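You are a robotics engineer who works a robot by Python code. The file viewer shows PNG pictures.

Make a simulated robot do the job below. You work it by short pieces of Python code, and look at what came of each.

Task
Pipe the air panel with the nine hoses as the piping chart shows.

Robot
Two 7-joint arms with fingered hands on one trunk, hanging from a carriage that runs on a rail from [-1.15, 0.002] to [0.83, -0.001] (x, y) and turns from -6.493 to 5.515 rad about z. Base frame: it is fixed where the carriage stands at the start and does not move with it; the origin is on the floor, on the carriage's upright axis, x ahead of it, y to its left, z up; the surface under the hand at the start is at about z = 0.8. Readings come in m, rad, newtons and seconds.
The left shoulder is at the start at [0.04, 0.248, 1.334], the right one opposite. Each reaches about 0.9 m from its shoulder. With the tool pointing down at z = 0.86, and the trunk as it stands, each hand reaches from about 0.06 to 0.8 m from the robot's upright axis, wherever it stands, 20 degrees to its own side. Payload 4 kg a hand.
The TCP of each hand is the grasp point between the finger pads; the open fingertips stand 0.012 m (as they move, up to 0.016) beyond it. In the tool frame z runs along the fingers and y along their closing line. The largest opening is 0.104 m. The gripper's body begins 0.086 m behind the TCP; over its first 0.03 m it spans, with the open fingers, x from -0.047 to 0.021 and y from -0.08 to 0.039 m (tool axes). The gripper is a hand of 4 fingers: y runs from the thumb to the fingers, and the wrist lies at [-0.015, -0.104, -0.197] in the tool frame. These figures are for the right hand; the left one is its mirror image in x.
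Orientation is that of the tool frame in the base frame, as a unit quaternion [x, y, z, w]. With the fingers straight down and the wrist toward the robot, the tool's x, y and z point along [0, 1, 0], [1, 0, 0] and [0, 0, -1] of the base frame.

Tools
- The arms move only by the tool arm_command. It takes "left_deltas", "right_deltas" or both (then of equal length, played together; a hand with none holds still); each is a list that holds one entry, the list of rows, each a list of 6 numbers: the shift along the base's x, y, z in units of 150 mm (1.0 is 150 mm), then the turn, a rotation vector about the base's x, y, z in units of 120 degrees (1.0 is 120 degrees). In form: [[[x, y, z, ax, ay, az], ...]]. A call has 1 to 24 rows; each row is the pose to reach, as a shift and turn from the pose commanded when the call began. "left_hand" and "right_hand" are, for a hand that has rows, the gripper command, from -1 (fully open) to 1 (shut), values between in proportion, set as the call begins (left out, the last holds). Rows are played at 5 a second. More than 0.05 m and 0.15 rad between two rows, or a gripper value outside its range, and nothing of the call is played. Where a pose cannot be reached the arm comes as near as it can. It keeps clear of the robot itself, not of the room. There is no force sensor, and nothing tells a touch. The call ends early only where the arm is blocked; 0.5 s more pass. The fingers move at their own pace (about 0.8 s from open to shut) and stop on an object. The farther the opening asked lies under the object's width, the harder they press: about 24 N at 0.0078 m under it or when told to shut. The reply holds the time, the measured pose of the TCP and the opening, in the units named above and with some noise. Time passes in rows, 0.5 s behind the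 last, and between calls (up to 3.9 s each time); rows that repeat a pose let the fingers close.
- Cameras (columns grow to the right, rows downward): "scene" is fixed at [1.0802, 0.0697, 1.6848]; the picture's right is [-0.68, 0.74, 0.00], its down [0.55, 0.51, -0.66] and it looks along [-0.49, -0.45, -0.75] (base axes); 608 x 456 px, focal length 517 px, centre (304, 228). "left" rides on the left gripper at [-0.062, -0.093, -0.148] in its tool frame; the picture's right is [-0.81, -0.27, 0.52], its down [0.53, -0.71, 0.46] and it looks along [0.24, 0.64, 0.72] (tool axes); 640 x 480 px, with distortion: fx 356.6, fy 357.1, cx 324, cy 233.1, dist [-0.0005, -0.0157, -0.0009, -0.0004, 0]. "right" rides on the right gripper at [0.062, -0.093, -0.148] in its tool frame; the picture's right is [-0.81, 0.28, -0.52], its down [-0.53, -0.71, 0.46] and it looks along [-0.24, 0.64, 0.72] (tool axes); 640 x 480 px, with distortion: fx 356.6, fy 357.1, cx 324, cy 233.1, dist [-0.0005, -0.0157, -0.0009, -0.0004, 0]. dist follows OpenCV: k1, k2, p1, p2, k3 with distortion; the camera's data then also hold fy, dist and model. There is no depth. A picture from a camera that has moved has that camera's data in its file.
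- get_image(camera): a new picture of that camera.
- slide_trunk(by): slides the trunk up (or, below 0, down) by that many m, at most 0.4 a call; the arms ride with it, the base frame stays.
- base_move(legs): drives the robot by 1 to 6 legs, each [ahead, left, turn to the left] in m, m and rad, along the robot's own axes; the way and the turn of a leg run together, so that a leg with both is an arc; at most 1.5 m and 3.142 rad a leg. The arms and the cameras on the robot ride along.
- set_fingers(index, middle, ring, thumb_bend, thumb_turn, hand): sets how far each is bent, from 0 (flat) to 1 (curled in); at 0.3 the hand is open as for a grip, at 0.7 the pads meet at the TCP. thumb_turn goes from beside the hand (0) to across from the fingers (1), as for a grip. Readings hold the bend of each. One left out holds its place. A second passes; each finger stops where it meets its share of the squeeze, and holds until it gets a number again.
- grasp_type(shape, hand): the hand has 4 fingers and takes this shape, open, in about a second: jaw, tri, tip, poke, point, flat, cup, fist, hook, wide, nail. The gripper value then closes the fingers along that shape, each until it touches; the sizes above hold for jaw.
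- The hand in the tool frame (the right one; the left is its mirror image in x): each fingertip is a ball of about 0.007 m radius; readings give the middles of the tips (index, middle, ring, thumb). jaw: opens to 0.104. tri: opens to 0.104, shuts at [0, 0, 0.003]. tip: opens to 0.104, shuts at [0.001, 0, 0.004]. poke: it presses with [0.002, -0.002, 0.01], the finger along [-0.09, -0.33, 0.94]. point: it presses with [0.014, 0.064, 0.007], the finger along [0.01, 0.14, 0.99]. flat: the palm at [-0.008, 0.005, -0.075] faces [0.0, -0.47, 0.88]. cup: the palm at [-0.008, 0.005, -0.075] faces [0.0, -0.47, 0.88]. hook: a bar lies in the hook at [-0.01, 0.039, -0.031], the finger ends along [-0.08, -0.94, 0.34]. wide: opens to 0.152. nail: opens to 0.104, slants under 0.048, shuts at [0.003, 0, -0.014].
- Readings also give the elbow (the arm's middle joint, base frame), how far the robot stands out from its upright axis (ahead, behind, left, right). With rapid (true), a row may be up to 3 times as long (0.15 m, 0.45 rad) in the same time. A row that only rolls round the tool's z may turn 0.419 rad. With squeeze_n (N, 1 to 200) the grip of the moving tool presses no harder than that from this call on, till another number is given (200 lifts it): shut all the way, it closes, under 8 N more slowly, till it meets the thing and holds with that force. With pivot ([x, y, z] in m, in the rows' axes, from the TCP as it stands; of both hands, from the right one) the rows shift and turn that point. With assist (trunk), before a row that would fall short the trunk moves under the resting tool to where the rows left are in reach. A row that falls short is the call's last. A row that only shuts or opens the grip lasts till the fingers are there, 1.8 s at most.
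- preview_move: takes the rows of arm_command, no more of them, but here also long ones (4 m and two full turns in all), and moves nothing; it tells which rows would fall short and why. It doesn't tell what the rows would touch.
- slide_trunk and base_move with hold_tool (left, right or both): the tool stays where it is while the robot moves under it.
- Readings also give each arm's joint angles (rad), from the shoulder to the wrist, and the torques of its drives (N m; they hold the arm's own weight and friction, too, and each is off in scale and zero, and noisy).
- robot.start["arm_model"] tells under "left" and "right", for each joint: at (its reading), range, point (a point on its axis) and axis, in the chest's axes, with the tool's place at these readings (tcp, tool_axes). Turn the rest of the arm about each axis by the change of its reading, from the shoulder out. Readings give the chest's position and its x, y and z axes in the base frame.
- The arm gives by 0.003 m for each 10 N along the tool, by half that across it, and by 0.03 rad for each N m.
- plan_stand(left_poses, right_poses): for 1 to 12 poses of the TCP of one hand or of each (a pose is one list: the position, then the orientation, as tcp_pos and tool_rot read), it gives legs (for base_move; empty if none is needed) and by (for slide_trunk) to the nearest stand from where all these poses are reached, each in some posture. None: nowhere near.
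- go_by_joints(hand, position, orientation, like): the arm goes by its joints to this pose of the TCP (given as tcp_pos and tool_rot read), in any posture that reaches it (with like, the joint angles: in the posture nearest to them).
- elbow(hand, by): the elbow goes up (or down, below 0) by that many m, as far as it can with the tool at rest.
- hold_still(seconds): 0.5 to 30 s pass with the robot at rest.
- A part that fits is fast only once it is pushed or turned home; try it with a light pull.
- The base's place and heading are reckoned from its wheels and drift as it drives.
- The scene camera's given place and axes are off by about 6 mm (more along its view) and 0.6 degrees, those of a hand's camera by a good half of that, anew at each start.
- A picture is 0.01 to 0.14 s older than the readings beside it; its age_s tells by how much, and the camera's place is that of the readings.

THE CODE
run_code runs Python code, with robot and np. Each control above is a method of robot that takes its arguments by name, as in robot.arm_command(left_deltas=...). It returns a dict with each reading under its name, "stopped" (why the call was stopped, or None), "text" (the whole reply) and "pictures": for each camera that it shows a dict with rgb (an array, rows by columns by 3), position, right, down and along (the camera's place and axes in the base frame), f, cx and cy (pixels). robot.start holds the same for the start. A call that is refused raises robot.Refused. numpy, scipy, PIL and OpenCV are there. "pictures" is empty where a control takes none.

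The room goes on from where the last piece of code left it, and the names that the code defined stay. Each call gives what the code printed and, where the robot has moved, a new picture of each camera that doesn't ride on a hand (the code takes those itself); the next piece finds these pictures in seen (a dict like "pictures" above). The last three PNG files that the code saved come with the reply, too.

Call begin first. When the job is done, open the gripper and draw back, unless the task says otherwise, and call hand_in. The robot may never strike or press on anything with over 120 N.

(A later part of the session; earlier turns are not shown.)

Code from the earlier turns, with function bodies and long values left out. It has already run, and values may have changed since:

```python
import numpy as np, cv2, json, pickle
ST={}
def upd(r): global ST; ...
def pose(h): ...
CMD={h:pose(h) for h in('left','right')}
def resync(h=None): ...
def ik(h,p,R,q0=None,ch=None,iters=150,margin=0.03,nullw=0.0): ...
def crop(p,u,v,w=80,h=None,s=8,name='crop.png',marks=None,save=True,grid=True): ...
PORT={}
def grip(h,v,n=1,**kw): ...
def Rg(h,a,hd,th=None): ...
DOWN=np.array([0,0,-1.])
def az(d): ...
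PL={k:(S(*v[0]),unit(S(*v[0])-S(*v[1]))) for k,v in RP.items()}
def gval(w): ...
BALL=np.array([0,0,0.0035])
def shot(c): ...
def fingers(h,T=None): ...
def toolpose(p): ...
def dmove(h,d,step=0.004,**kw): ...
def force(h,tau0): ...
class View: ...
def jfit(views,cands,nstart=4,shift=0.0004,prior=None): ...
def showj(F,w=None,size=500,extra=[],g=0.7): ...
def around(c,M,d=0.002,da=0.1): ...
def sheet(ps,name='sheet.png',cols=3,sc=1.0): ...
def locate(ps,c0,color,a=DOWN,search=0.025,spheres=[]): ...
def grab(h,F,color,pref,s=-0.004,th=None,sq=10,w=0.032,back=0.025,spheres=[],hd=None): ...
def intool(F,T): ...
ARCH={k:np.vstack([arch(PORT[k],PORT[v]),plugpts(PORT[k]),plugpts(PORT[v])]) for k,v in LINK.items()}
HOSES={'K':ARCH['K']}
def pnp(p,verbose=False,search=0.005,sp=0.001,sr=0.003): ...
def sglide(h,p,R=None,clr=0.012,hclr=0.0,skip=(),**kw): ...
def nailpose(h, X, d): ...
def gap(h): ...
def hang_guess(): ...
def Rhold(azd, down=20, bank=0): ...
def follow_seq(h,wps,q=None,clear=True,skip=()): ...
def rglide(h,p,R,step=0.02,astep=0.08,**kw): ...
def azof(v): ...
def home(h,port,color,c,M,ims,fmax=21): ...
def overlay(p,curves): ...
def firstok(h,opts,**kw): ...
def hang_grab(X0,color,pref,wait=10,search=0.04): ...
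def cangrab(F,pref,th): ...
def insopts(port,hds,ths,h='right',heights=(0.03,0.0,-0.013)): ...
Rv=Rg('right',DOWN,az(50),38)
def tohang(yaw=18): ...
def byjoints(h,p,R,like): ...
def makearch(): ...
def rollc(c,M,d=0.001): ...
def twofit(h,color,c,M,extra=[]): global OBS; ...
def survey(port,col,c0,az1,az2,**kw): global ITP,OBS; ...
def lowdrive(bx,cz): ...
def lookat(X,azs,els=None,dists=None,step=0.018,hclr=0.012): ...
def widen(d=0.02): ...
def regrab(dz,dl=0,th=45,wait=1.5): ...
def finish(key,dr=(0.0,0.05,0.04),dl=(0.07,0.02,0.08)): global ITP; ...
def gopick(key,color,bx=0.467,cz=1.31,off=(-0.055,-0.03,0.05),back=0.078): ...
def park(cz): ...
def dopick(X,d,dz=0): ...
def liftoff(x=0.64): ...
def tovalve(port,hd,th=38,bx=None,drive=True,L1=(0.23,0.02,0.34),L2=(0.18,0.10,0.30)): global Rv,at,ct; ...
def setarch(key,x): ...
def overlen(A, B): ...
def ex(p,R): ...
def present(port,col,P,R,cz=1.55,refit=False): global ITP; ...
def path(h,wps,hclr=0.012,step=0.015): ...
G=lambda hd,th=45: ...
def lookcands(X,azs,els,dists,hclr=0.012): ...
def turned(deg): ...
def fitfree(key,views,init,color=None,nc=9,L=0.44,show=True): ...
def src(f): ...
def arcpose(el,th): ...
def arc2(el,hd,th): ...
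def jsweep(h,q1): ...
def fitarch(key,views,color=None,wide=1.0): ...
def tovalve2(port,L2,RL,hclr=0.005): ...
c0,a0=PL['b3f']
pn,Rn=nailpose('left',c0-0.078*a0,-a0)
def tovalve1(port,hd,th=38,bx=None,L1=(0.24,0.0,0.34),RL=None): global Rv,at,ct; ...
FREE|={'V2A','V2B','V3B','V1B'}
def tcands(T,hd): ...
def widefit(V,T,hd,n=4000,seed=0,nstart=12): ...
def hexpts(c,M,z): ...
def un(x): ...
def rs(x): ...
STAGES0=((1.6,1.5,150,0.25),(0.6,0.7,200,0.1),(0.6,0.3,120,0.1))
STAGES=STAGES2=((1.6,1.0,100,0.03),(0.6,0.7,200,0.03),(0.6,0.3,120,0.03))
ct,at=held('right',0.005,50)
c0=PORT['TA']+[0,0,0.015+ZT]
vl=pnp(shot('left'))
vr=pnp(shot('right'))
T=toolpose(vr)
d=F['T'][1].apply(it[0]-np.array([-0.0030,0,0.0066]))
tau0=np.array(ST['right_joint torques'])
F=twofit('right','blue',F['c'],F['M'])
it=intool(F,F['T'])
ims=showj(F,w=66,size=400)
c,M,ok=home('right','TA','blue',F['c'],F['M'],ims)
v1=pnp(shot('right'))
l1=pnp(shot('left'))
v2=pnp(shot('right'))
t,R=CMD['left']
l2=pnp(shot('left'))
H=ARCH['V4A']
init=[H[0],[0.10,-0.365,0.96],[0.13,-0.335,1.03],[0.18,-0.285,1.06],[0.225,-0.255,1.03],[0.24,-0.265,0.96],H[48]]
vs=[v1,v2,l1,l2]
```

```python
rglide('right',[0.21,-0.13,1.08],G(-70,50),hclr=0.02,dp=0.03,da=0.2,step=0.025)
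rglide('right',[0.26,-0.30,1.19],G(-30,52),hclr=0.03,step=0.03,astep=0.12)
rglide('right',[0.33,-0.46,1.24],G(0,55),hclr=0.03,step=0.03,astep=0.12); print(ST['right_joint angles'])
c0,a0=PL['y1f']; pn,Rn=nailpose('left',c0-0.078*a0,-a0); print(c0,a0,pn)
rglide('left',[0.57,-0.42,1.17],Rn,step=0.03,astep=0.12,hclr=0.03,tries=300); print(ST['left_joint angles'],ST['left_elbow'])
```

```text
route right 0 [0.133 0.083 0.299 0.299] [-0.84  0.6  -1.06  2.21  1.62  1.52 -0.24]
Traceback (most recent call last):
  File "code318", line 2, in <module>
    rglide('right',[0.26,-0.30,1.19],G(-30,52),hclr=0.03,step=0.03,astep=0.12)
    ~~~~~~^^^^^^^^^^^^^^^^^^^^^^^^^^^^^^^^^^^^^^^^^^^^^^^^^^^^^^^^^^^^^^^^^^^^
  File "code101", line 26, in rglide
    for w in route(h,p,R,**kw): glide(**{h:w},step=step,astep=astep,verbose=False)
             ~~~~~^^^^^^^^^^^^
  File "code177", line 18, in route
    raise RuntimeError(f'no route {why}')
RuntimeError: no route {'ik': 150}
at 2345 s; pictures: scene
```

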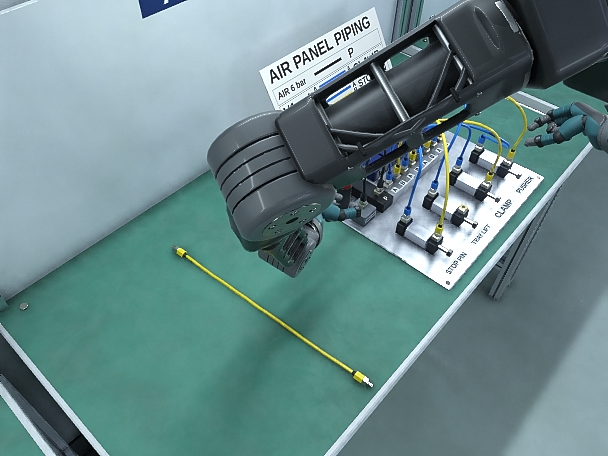

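```python
c0,a0=PL['y1f']; pn,Rn=nailpose('left',c0-0.078*a0,-a0); print(c0,a0,pn)
rglide('left',[0.62,-0.42,1.15],Rn,step=0.03,astep=0.12,hclr=0.03,tries=300); print(ST['left_joint angles'],ST['left_elbow'])
for mid in ([0.33,-0.28,1.17],[0.30,-0.30,1.16]):
    for hd in (-45,-30,-15):
        f=follow_seq('right',[(np.array([0.30,-0.14,1.13]),G(-50,50)),(np.array(mid),G(hd,50)),(np.array([0.33,-0.46,1.24]),G(0,55))]); print(mid,hd,f)
q1,e=ik('right',np.array([0.30,-0.46,1.24]),G(0,55),np.array([0.35,0.73,-0.74,2.22,0.59,-0.78,1.41])); print(q1.round(2),*jsweep('right',q1))
```

```text
[ 0.7226 -0.6126  0.807 ] [ 0.0833 -0.9965  0.    ] [ 0.7155 -0.537   0.7922]
route left 0 [0.133 0.099 0.342 0.472] [ 1.42  1.32 -1.82  1.93 -1.12  0.86  1.96]
[1.742, 1.29, -2.182, 1.937, -1.025, 0.789, 1.92] [0.893, -0.1563, 1.4985]
[0.33, -0.28, 1.17] -45 None
[0.33, -0.28, 1.17] -30 None
[0.33, -0.28, 1.17] -15 None
[0.3, -0.3, 1.16] -45 None
[0.3, -0.3, 1.16] -30 None
[0.3, -0.3, 1.16] -15 None
[ 0.32  0.86 -0.7   2.23  0.7  -0.69  1.36] [0.222 0.082 0.198] [[ 0.21 -0.13  1.08]
 [ 0.28 -0.25  1.15]
 [ 0.34 -0.3   1.21]
 [ 0.37 -0.33  1.23]
 [ 0.36 -0.38  1.23]
 [ 0.3  -0.46  1.24]]
at 2350 s; pictures: scene
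```

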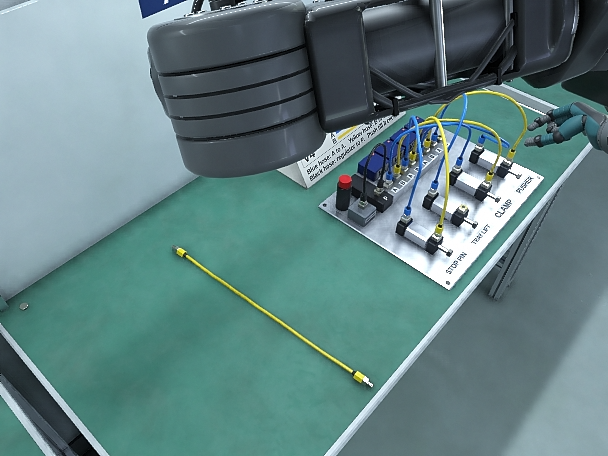

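```python
byjoints('right',[0.30,-0.46,1.24],G(0,55),q1)
upd(robot.elbow(hand='left',by=-0.12)); resync(); print(ST['left_joint angles'],ST['left_elbow'])
Xp,dp=gopick('y1','yellow',0.50,1.29,off=(-0.055,-0.03,0.05)); print(ST['left_joint angles'],gap('left'))
```

```text
like [ 0.32  0.86 -0.7   2.23  0.7  -0.69  1.36] 0.0
[0.305, 0.853, -0.684, 2.232, 0.709, -0.698, 1.347] None
[0.396, 1.208, -0.637, 1.934, -1.403, 1.138, 2.073] [0.8868, -0.1137, 1.3854]
route right 0 [0.254 0.239 0.289 0.241] [ 0.51  1.16 -0.5   2.25  1.44 -0.7   1.09]
route left 0 [0.221 0.236 0.31  0.613] [ 0.59  0.99 -0.75  1.85 -1.55  1.22  2.21]
trunk [0.3409, -0.0001, 1.2895] None
base [0.5007, -0.0003, 1.2909] [0.501, -0.0004, -1.576]
[ 0.7156 -0.4611  0.9527] [0.552, 0.974, -0.7, 1.857, -1.559, 1.241, 2.206] [1.0057, -0.1682, 1.1297] [ 0.3793 -0.4692  1.1696] [0.492, 1.154, -0.478, 2.255, 1.435, -0.707, 1.087]
plug [ 0.7266 -0.6017  0.807 ] [-0.21 -0.98 -0.  ] [np.float64(0.11)] pinch [ 0.7247 -0.5228  0.8037] [-0.07  1.    0.  ] width [4.9 6.9 6.8 6.4 6.5 6.4 6.4 6.3 6.3 6.3 6.2 6.2 6.2 6.2 6.3]
[0.724, 0.545, -0.857, 1.234, -1.7, 1.19, 1.974] 33.8
at 2369 s; pictures: scene, sheet.png
```

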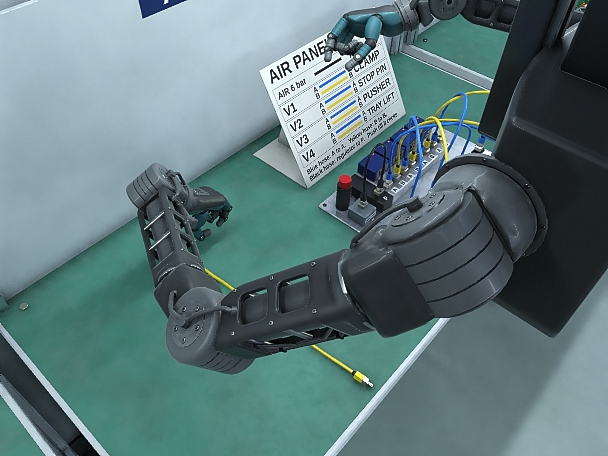

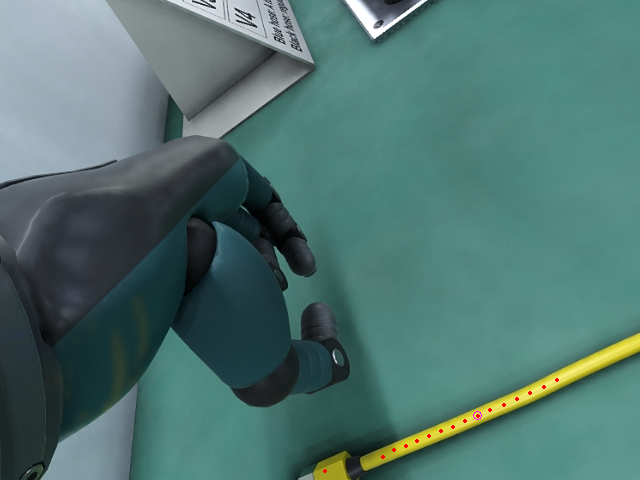

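```python
ims=dopick(Xp,dp,dz=0); sheet(ims,cols=3)
```

```text
left at [ 0.7239 -0.5238  0.804 ] err [-0.1  1.  -0.2] aerr [-3.  4.  5.] q [ 0.58  0.69 -0.81  1.31 -1.62  1.15  1.84]
closed gap 15.7
lifted gap 15.7
at 2376 s; pictures: scene, sheet.png
```

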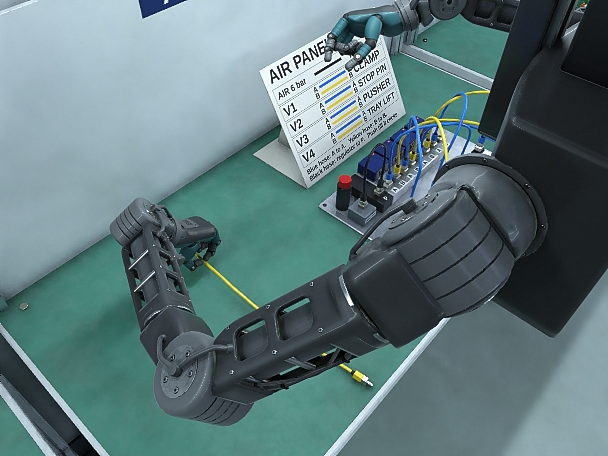

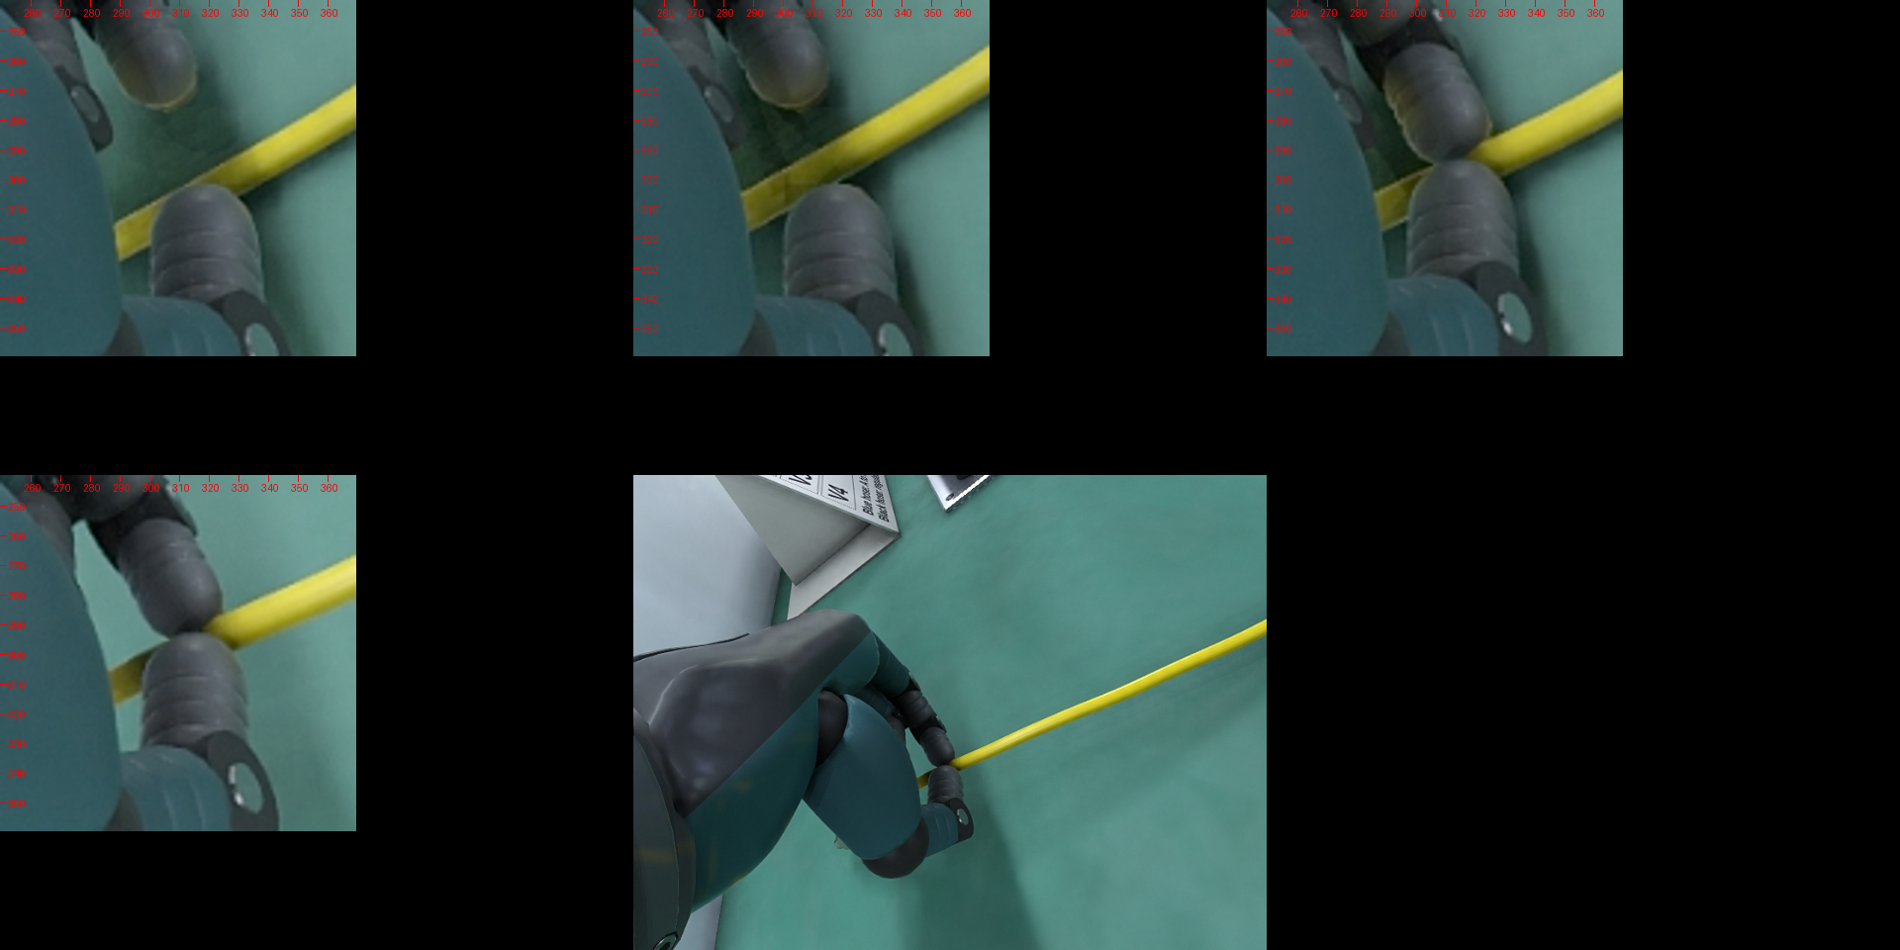

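```python
liftoff(0.68)
tohang(18)
print(ST['right_joint angles'],CMD['right'][0],hang_guess()); STAGES=STAGES0
try: Fh=hang_grab(hang_guess(),'yellow',-60,wait=9)
except RuntimeError as e:
    print(e); byjoints('right',[0.27,-0.45,1.24],Rg('right',DOWN,az(5),50),[0.3,0.56,-0.89,1.6,0.87,-0.37,0.78]); Fh=hang_grab(hang_guess(),'yellow',-60,wait=6)
print(Fh['c'],Fh['a'],azof(Fh['cd'])%60,Fh['each'],ST['right_joint angles'])
for pref in(-60,-20): cangrab(Fh,pref,45)
sheet(showj(Fh,w=80,size=480)+[shot('left')],cols=3)
```

```text
15.7
15.7 [0.763, 0.881, -0.693, 1.885, -1.543, 1.403, 2.396] [0.9876, -0.2128, 1.1445]
trunk [0.503, -0.0004, 1.5189] None
14.9 [ 0.678  -0.4789  1.2743] [0.9849, -0.2113, 1.3756]
route left 19 [0.06  0.308 0.181 0.087] [ 0.7   0.7  -1.42  2.28 -0.89 -1.81  1.46]
15.4 [-0.168, 0.208, -0.644, 2.297, -1.309, -1.038, 1.07] [0.7978, -0.0112, 1.199]
[0.492, 1.154, -0.478, 2.255, 1.435, -0.707, 1.086] [ 0.3819 -0.4695  1.3992] [ 0.5725 -0.4871  0.9427]
route right 0 [0.121 0.066 0.146 0.28 ] [ 0.36  0.62 -0.98  1.55  1.05 -0.28  0.67]
first [ 0.5733 -0.505   0.9598] 0.66
route right 0 [0.137 0.055 0.098 0.107] [-0.34 -0.29 -0.5   1.57 -1.3  -0.74  2.21]
locate [ 0.596  -0.5166  0.9316] [ 0.008 -0.047 -0.999] corner az 44 col [0.67, 0.74] res 2.0 [np.float64(0.159), np.float64(0.127)]
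[ 0.596  -0.5166  0.9316] [ 0.0082 -0.0467 -0.9989] 44.272356074196786 [np.float64(0.159), np.float64(0.127)] [0.079, 0.145, -1.047, 1.581, -0.857, -1.227, 2.519]
45 -76 None False right hand would fall short: row 3, 4, 5 (row 3: the arm would meet the robot's body; short by 0.009 m and 0.035 rad; the last pose is in reach with the trunk moved by -0.1 m; with assist the robot lo
45 -16 (array([ 0.28,  0.09, -0.97,  1.11, -0.66, -0.38,  2.14]), array([0.121, 0.039, 0.121, 0.496])) True
at 2423 s; pictures: scene, sheet.png
```

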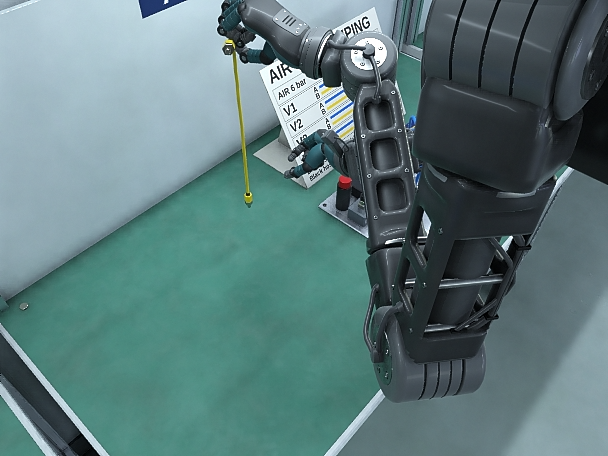

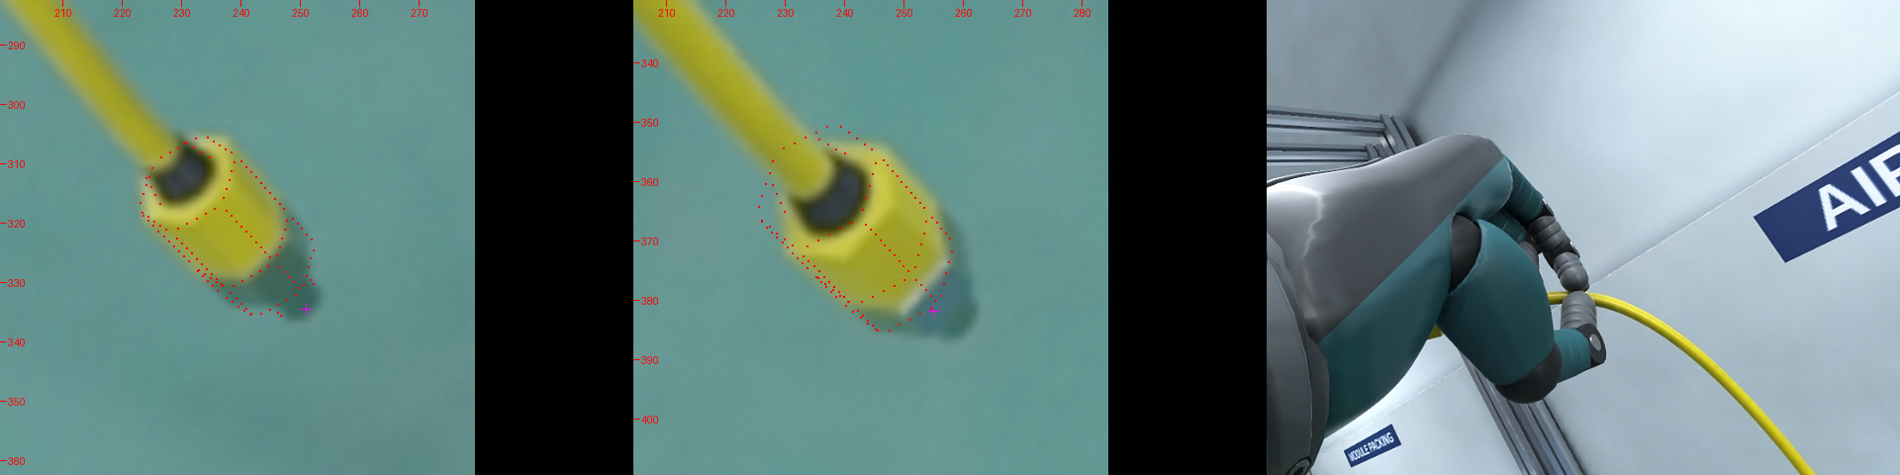

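```python
def twolook(X1,color,wait=2,search=0.02):
    ps=[]
    for hd,th,b in ((-50,48,0.07),(-5,48,0.07)):
        Rr=G(hd,th); firstok('right',[(X1-Rr.apply(BALL+[0,0,b]),Rr),(X1-Rr.apply(BALL+[0,0,b+0.03]),Rr)]); upd(robot.hold_still(seconds=wait)); ps.append(shot('right'))
    return locate(ps,X1,color,search=search)
upd(robot.hold_still(seconds=6)); s1=shot('scene'); l1=shot('left')
Fh=twolook(Fh['c'],'yellow'); print(gap('left'))
for pref in(-60,-20): cangrab(Fh,pref,45)
sheet(showj(Fh,w=80,size=480)+[l1,shot('left'),crop(s1,240,50,100,100,5,save=False)],cols=3)
```

```text
route right 0 [0.133 0.093 0.116 0.449] [ 0.11  0.05 -0.99  1.36 -0.91 -1.04  2.53]
route right 0 [0.115 0.045 0.144 0.564] [ 0.47  0.41 -1.21  1.35 -0.13 -0.29  1.93]
locate [ 0.5959 -0.5145  0.9303] [-0.01  -0.043 -0.999] corner az 9 col [0.79, 0.78] res 0.2 [np.float64(0.167), np.float64(0.17)]
15.2
45 -51 (array([ 0.19, -0.21, -0.85,  0.91, -1.14, -0.9 ,  2.66]), array([0.12 , 0.043, 0.13 , 0.191])) True 
45 9 (array([ 0.65,  0.22, -1.47,  0.99, -0.09, -0.06,  1.92]), array([0.115, 0.052, 0.178, 0.623])) True
at 2437 s; pictures: scene, sheet.png
```

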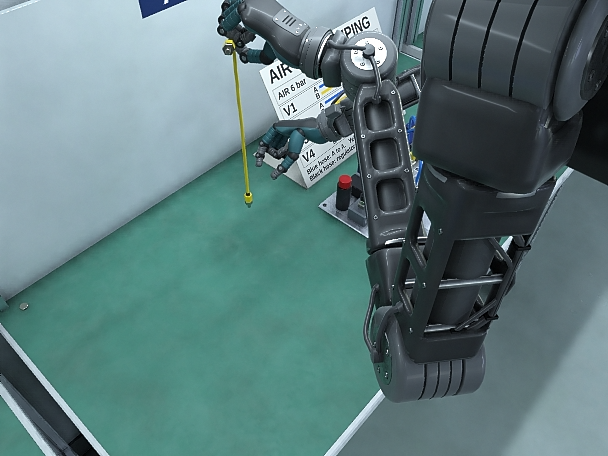

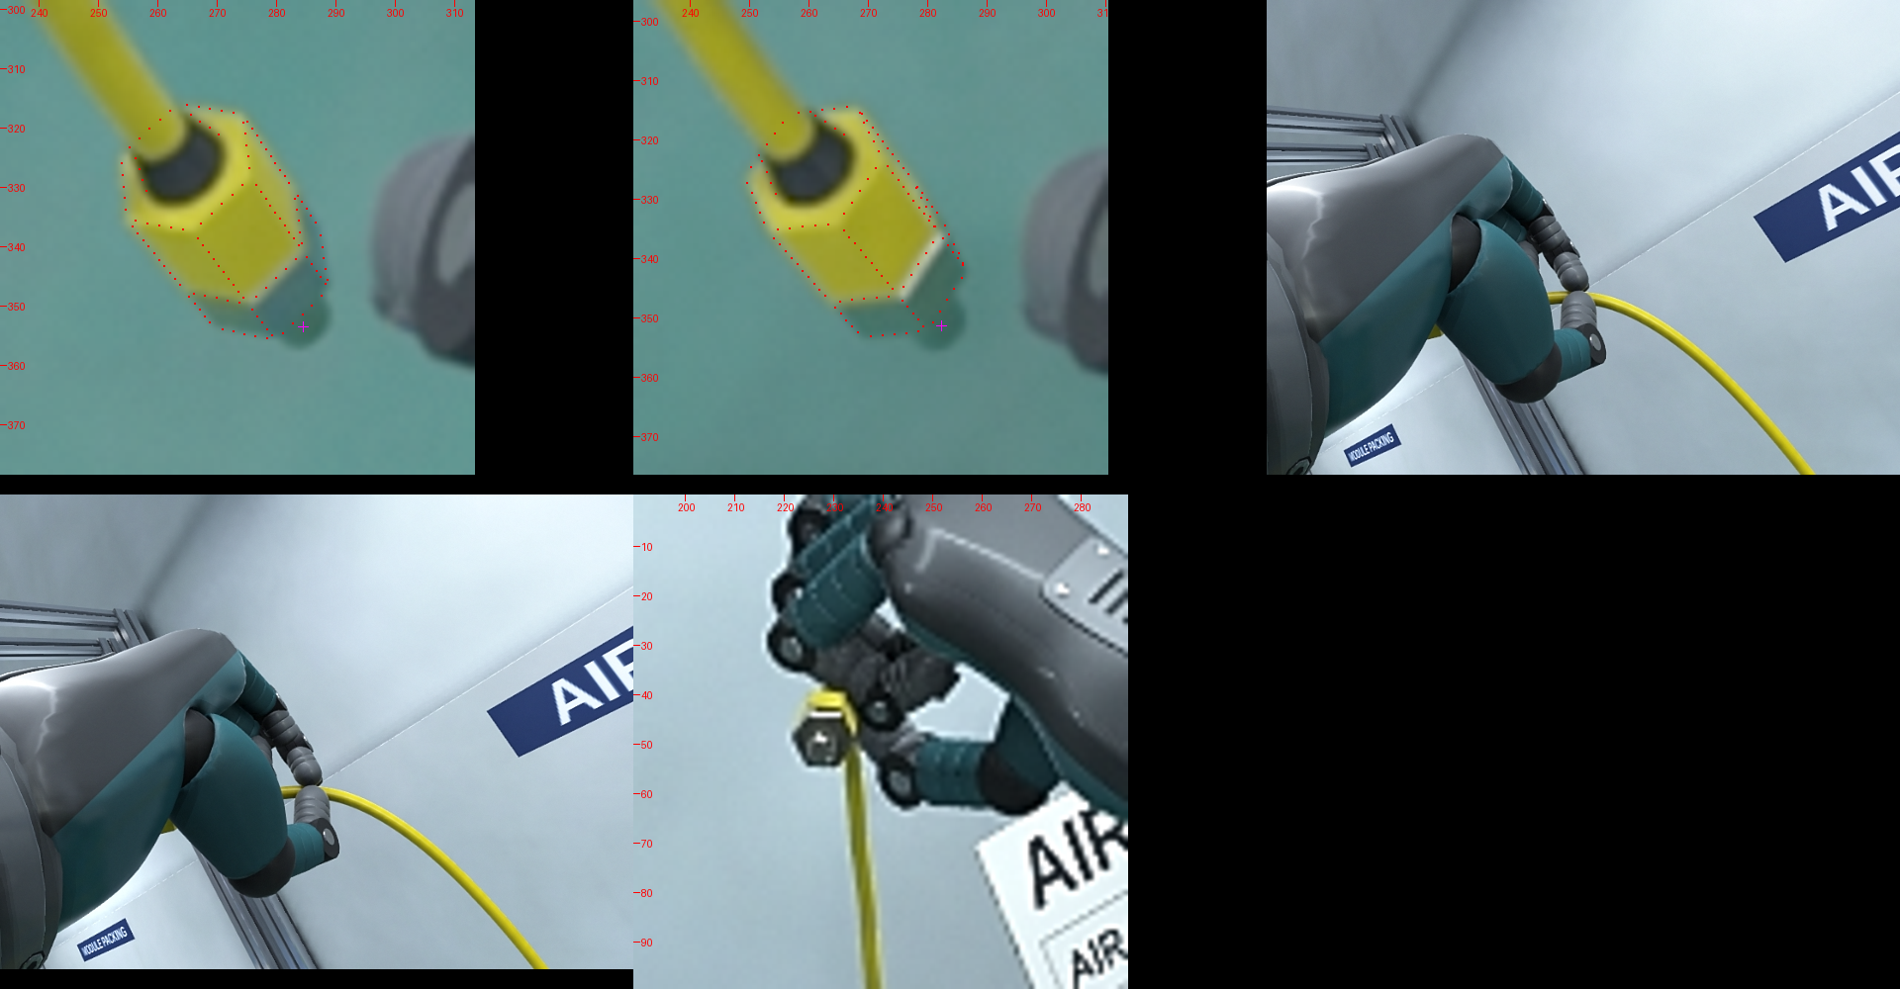

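```python
RL0=pose('left')[1]
Rr=G(-51,45); sglide('right',Fh['c']-Rr.apply(BALL+[0,0,0.06]),Rr,step=0.02); upd(robot.hold_still(seconds=1))
ims=grab('right',Fh,'yellow',-51,s=-0.0045,th=45); sheet(ims,cols=3)
```

```text
grab shift [ 0.  -1.1  0.9] col 0.68 [np.float64(0.139)]
closed 0.0097 [0.0017 0.0111 0.0038] [ 0.0001 -0.012   0.0029] gap 23.2
at 2445 s; pictures: scene, sheet.png
```

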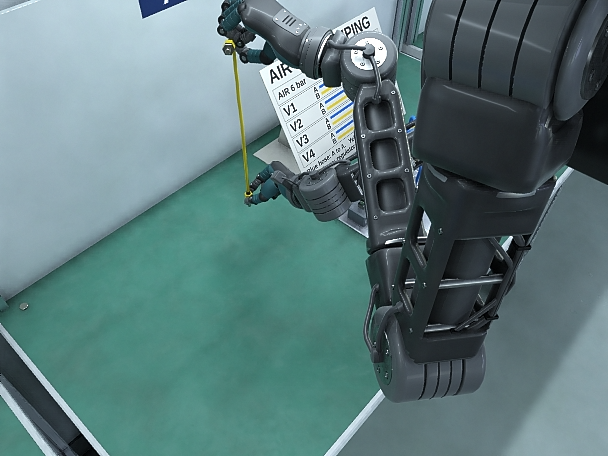

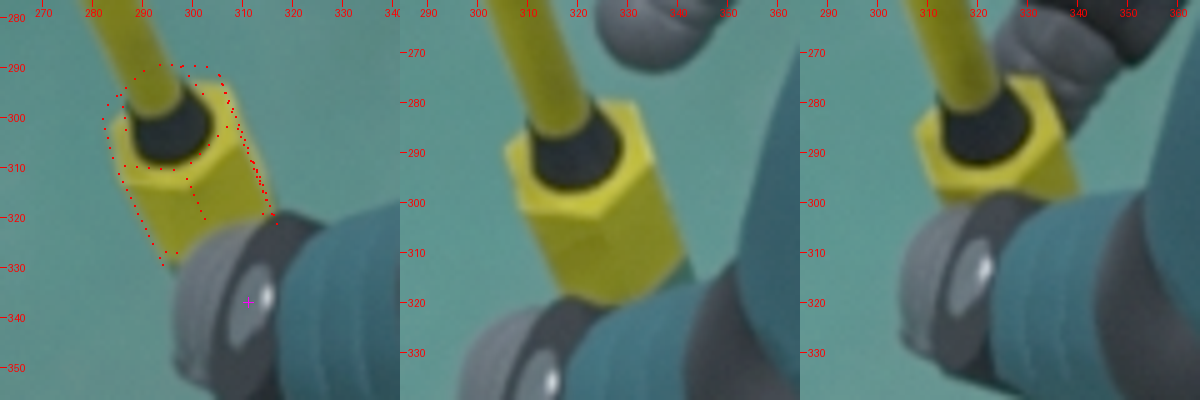

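```python
makearch(); a=shot('left')
tovalve1('V4B',32,bx=0.12,L1=(0.25,0.0,0.34))
sheet([a,shot('left'),shot('right')],cols=2)
```

```text
route right 0 [0.139 0.085 0.037 0.431] [ 0.31  0.57 -1.06  1.95 -0.13 -0.82  1.89]
23.2 [0.545, 0.654, -1.325, 1.946, -0.148, -0.843, 2.136]
route left 0 [0.169 0.331 0.063 0.039] [-0.54  0.68 -0.02  2.36  0.29 -0.51  1.56]
14.6 22.7 [-0.541, 0.667, -0.005, 2.367, 0.325, -0.522, 1.51] [0.9522, 0.0632, 1.2841]
moved [0.172 0.157 0.189] gaps 14.6 22.7
[0.17 0.11]
base [0.1223, 0.0005, 1.5192] [0.1273, -0.001, -1.584]
14.6 24.4 [ 0.319  -0.4295  1.2201] [ 0.1158 -0.4711  1.1395]
route right 0 [0.2   0.115 0.205 0.078] [ 1.66  0.65 -2.49  1.81  1.19  0.18  1.09]
22.9 [1.593, 0.702, -2.396, 1.806, 0.92, 0.12, 1.306] [-0.792, 0.766, 0.009, 2.325, 0.414, -0.106, 1.477]
at 2466 s; pictures: scene, sheet.png
```

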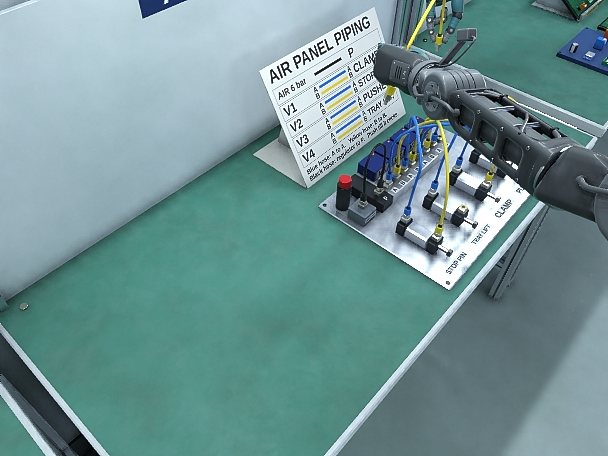

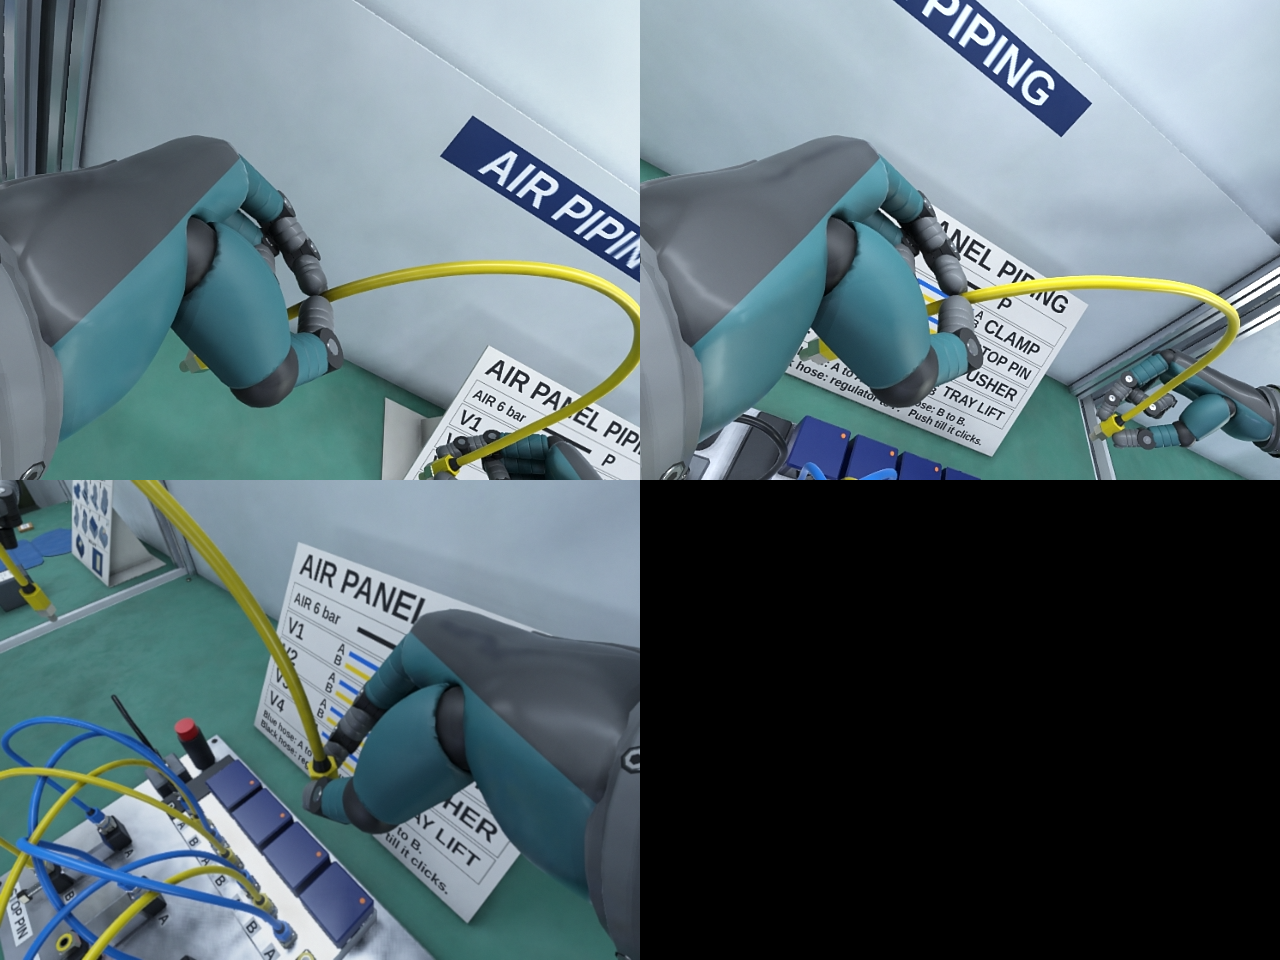

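```python
insopts('V4B',[20,32,45],[38])
c0=tovalve2('V4B',(0.20,0.115,0.315),Rhold(195,12))
sglide('right',c0-Rv.apply(ct),Rv,clr=0.008,step=0.012); print(gap('right'))
firstok('left',[([0.215,-0.20,1.125],Rhold(180,10)),([0.21,-0.195,1.135],Rhold(180,10)),([0.20,-0.19,1.145],Rhold(180,10))],hclr=0.004,tries=60,step=0.018,astep=0.08); print(CMD['left'][0],ST['left_joint angles'],ST['left_elbow'],gap('left'))
YMIN=-0.225; X=PORT['V4B']+[0,0,0.015]
for a_ in (55,62,70,78,86,94,102,110,120):
    cs=lookcands(X,[a_],(24,30,38,46),(0.34,0.37,0.40,0.43)); print(a_,[(round(float(c_[0]),2),c_[1].round(2).tolist(),c_[3]) for c_ in cs[:2]])
```

```text
V4B th 38 20:2/17 32:2/13 45:2/10
moved [0.093 0.017 0.252] gaps 16.7 23.6
reloc 20 [-1.8  1.1 -0.4] rms 0.58
reloc 20 [ 0. -0. -0.] rms 0.59
23.6 [1.014, 0.639, -2.133, 1.454, 0.864, 0.192, 1.047] [-1.021, 0.813, -0.14, 2.292, 0.346, 0.286, 1.395]
23.6
route left 0 [0.156 0.016 0.245 0.189] [-0.77  0.99 -0.52  2.13  0.31  0.45  1.39]
[ 0.215 -0.2    1.125] [-0.799, 0.96, -0.475, 2.135, 0.222, 0.436, 1.459] [0.6281, 0.0798, 1.3616] 16.7
55 [(3.15, [0.21, -0.21, 1.01], (55, 46, 0.43, (470, 330), -80, np.float64(0.0), np.float64(0.031))), (3.8, [0.19, -0.21, 0.99], (55, 46, 0.4, (470, 330), -100, np.float64(0.0), np.float64(0.018)))]
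62 [(2.67, [0.2, -0.21, 1.01], (62, 38, 0.43, (420, 370), -60, np.float64(0.41), np.float64(0.027))), (2.89, [0.19, -0.22, 0.98], (62, 38, 0.4, (420, 370), -80, np.float64(0.35), np.float64(0.022)))]
70 [(2.53, [0.19, -0.21, 1.03], (70, 38, 0.43, (420, 420), -60, np.float64(0.0), np.float64(0.023))), (2.55, [0.18, -0.2, 1.02], (70, 38, 0.43, (420, 370), -60, np.float64(0.0), np.float64(0.021)))]
78 [(2.72, [0.16, -0.19, 1.03], (78, 38, 0.43, (420, 420), -60, np.float64(0.0), np.float64(0.024))), (2.76, [0.17, -0.18, 1.01], (78, 38, 0.43, (420, 420), -80, np.float64(0.0), np.float64(0.03)))]
86 [(2.49, [0.12, -0.16, 1.01], (86, 38, 0.43, (420, 370), -80, np.float64(0.0), np.float64(0.029))), (2.63, [0.14, -0.17, 1.02], (86, 38, 0.43, (420, 420), -80, np.float64(0.0), np.float64(0.032)))]
94 [(2.46, [0.1, -0.18, 0.99], (94, 38, 0.4, (420, 370), -80, np.float64(0.18), np.float64(0.017))), (2.54, [0.11, -0.18, 1.0], (94, 38, 0.4, (420, 420), -80, np.float64(0.18), np.float64(0.017)))]
102 [(2.32, [0.08, -0.18, 1.01], (102, 38, 0.4, (420, 420), -80, np.float64(0.0), np.float64(0.03))), (2.45, [0.07, -0.18, 0.99], (102, 38, 0.4, (420, 370), -80, np.float64(0.0), np.float64(0.02)))]
110 [(2.36, [0.02, -0.15, 0.93], (110, 30, 0.4, (470, 330), -100, np.float64(0.0), np.float64(0.034))), (2.52, [0.01, -0.12, 0.95], (110, 30, 0.43, (470, 330), -100, np.float64(0.0), np.float64(0.057)))]
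120 [(2.29, [-0.02, -0.16, 0.94], (120, 30, 0.4, (470, 330), -100, np.float64(0.0), np.float64(0.032))), (2.45, [-0.03, -0.13, 0.95], (120, 30, 0.43, (470, 330), -100, np.float64(0.0), np.float64(0.058)))]
at 2474 s; pictures: scene, pre.png
```

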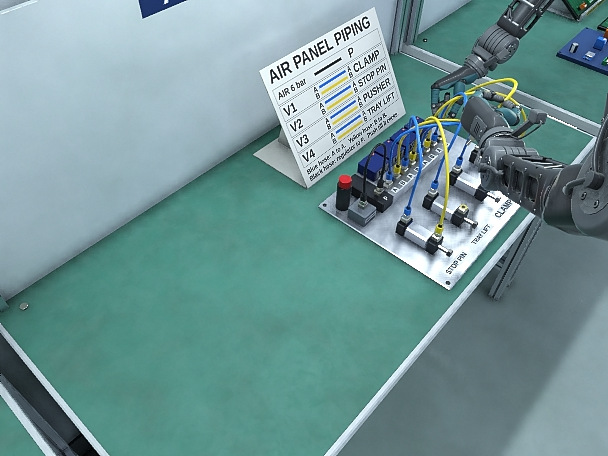

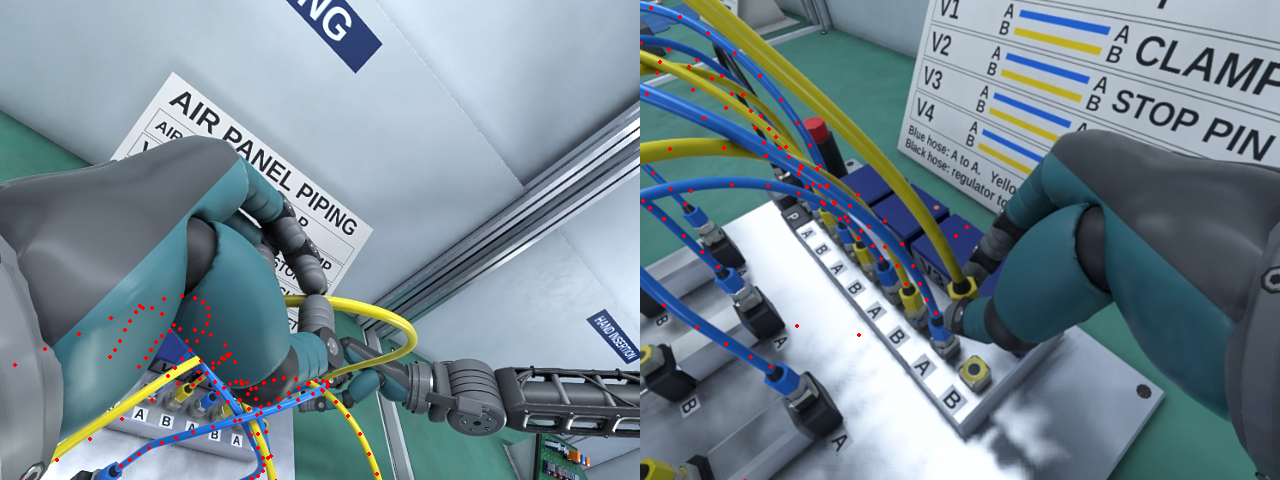

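```python
upd(robot.elbow(hand='left',by=0.08)); resync(); print(ST['left_joint angles'])
STAGES=STAGES0
Fj=survey('V4B','yellow',c0,[102,100],[70,72],els=(36,38,42),dists=(0.40,0.43))
print(ST['left_joint angles'])
```

```text
[0.813, 1.147, -2.318, 2.138, 1.309, 0.944, 0.684]
route left 0 [0.075 0.03  0.153 0.183] [-0.4  -0.13 -1.19  1.19  1.54  1.82  0.13]
look (102, 38, 0.4, (420, 420), -80, np.float64(0.0), np.float64(0.03)) 2.32 [ 0.085 -0.182  1.006]
pnp 6 d [-1.4 -1.  -0.6 -2.6  3.1  1.3] rms 0.08
route left 0 [0.074 0.013 0.169 0.241] [-0.4   0.53 -1.25  1.88  1.74  1.43  0.06]
look (70, 42, 0.43, (420, 420), -80, np.float64(0.0), np.float64(0.024)) 2.25 [ 0.188 -0.203  1.026]
pnp 7 d [-1.3  0.3 -1.5 -1.6 -0.   1.6] rms 0.13
pnp 15 d [ 0.   0.1  0.8  2.7 -0.1  0.8] rms 0.09
[-0.9  0.7 15.6] [-0.086  0.093 -0.992] [0.22  0.159 0.113] in tool [-1.3  0.3  6.5] [-0.63 -0.12  0.76] 24.2 15.3
[-0.374, 0.536, -1.281, 1.88, 1.758, 1.463, 0.065]
at 2490 s; pictures: scene, sheet.png
```

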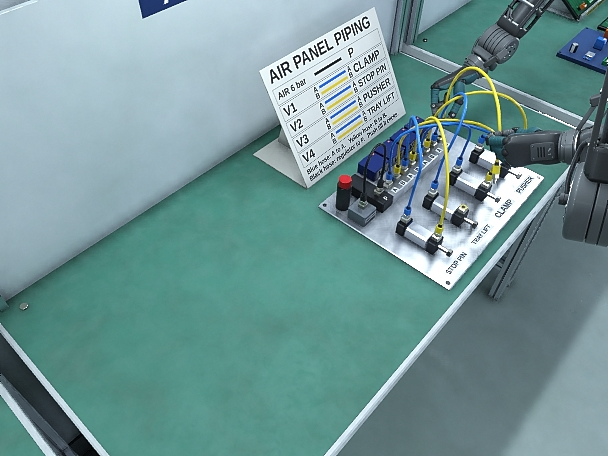

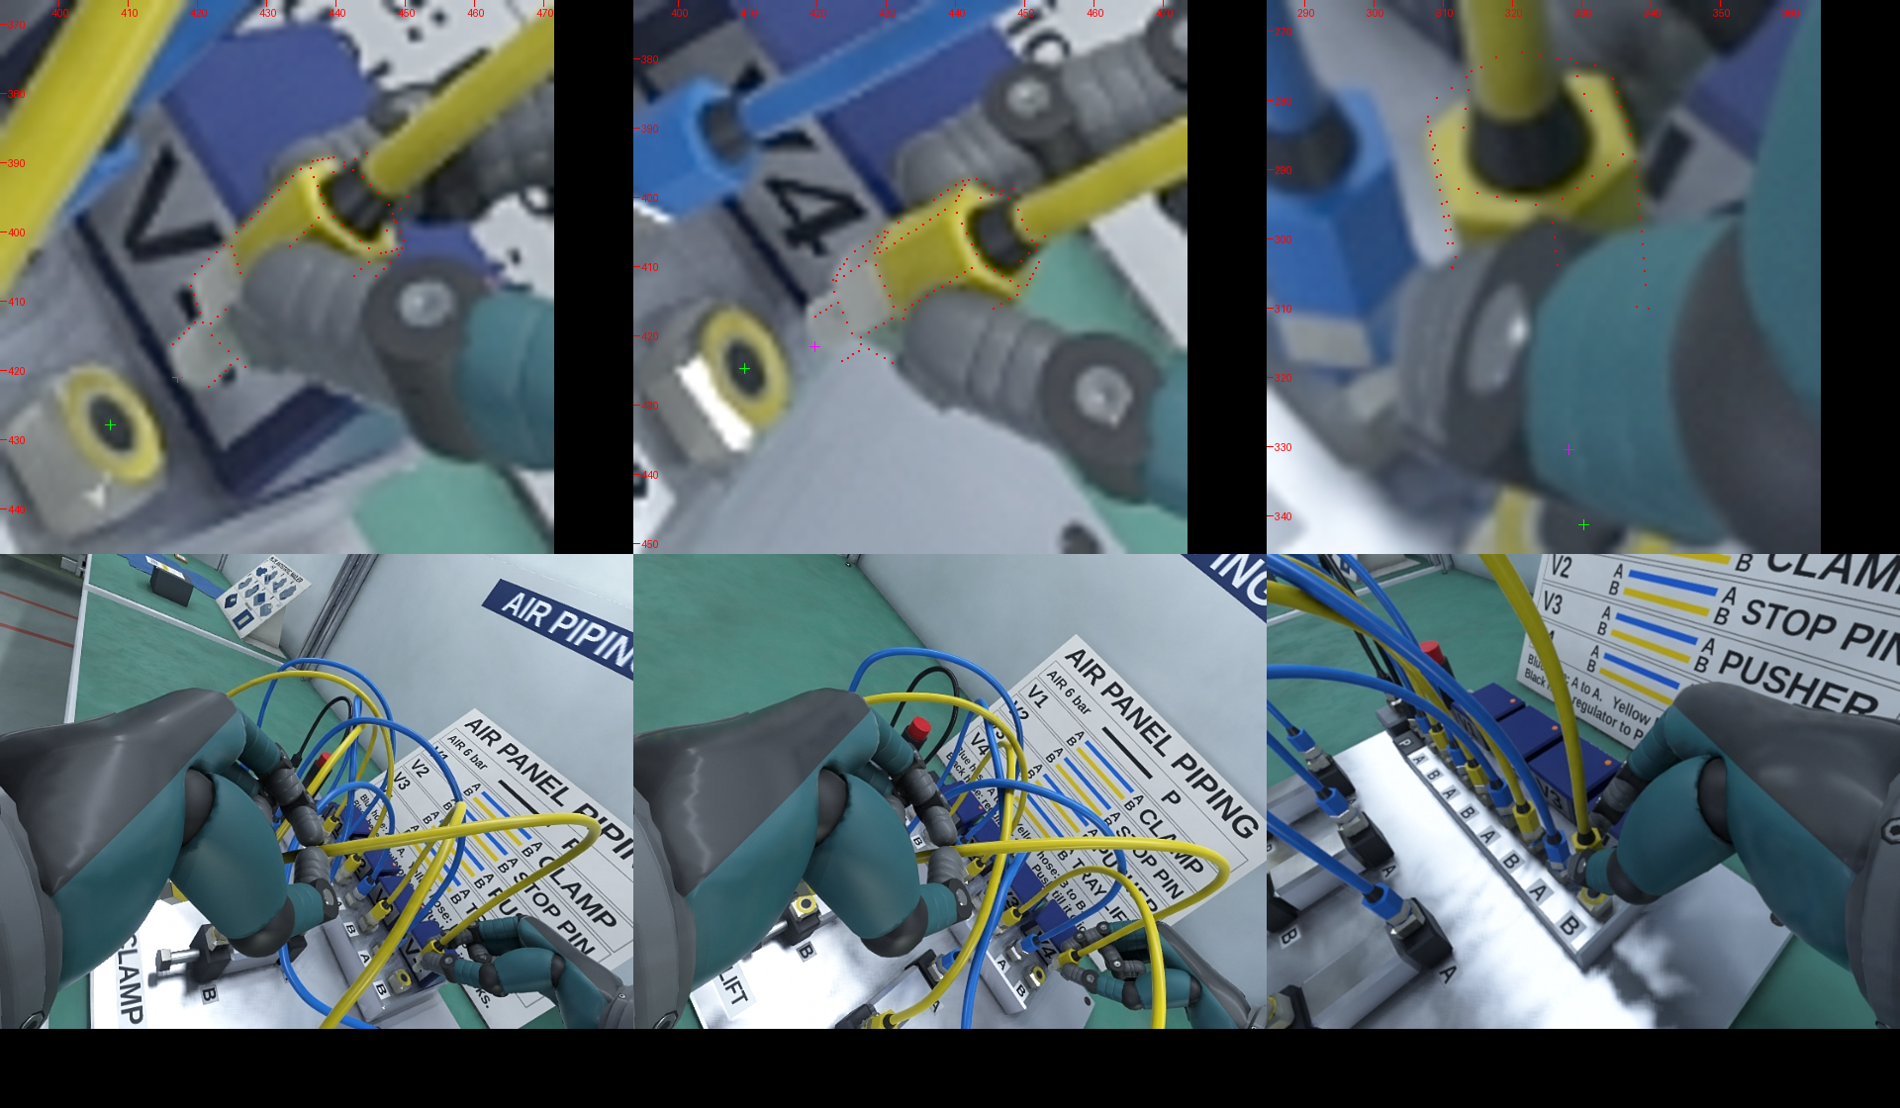

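```python
V=Fj['views']; T=toolpose(V[2].p); STAGES=STAGES2
F=widefit(V[1:],T,32,n=2500,nstart=12); it=intool(F,T); print(((F['tip']-PORT['V4B'])*1000).round(1),F['a'].round(3),round(azof(F['cd'])%60),np.round(F['each'],3),'in tool',(it[0]*1000).round(1),it[1][:,2].round(2))
F3=widefit(V,T,32,n=2000,nstart=8); it3=intool(F3,T); print(((F3['tip']-PORT['V4B'])*1000).round(1),F3['a'].round(3),round(azof(F3['cd'])%60),np.round(F3['each'],3),'in tool',(it3[0]*1000).round(1),it3[1][:,2].round(2))
F2v=dict(F); F['views']=V
sheet(showj(F,w=56,size=504,extra=[PORT['V4B']])+showj(F3,w=56,size=504,extra=[PORT['V4B']]),cols=3)
```

```text
[ 0.1 -2.6 14.1] [-0.047 -0.004 -0.999] 34 [0.196 0.158] in tool [-2.5  0.9  7.2] [-0.65 -0.02  0.76]
[ 0.3 -2.8 14.2] [-0.049 -0.01  -0.999] 35 [0.211 0.192 0.153] in tool [-2.3  1.1  7.3] [-0.66 -0.02  0.76]
at 2490 s; pictures: sheet.png
```

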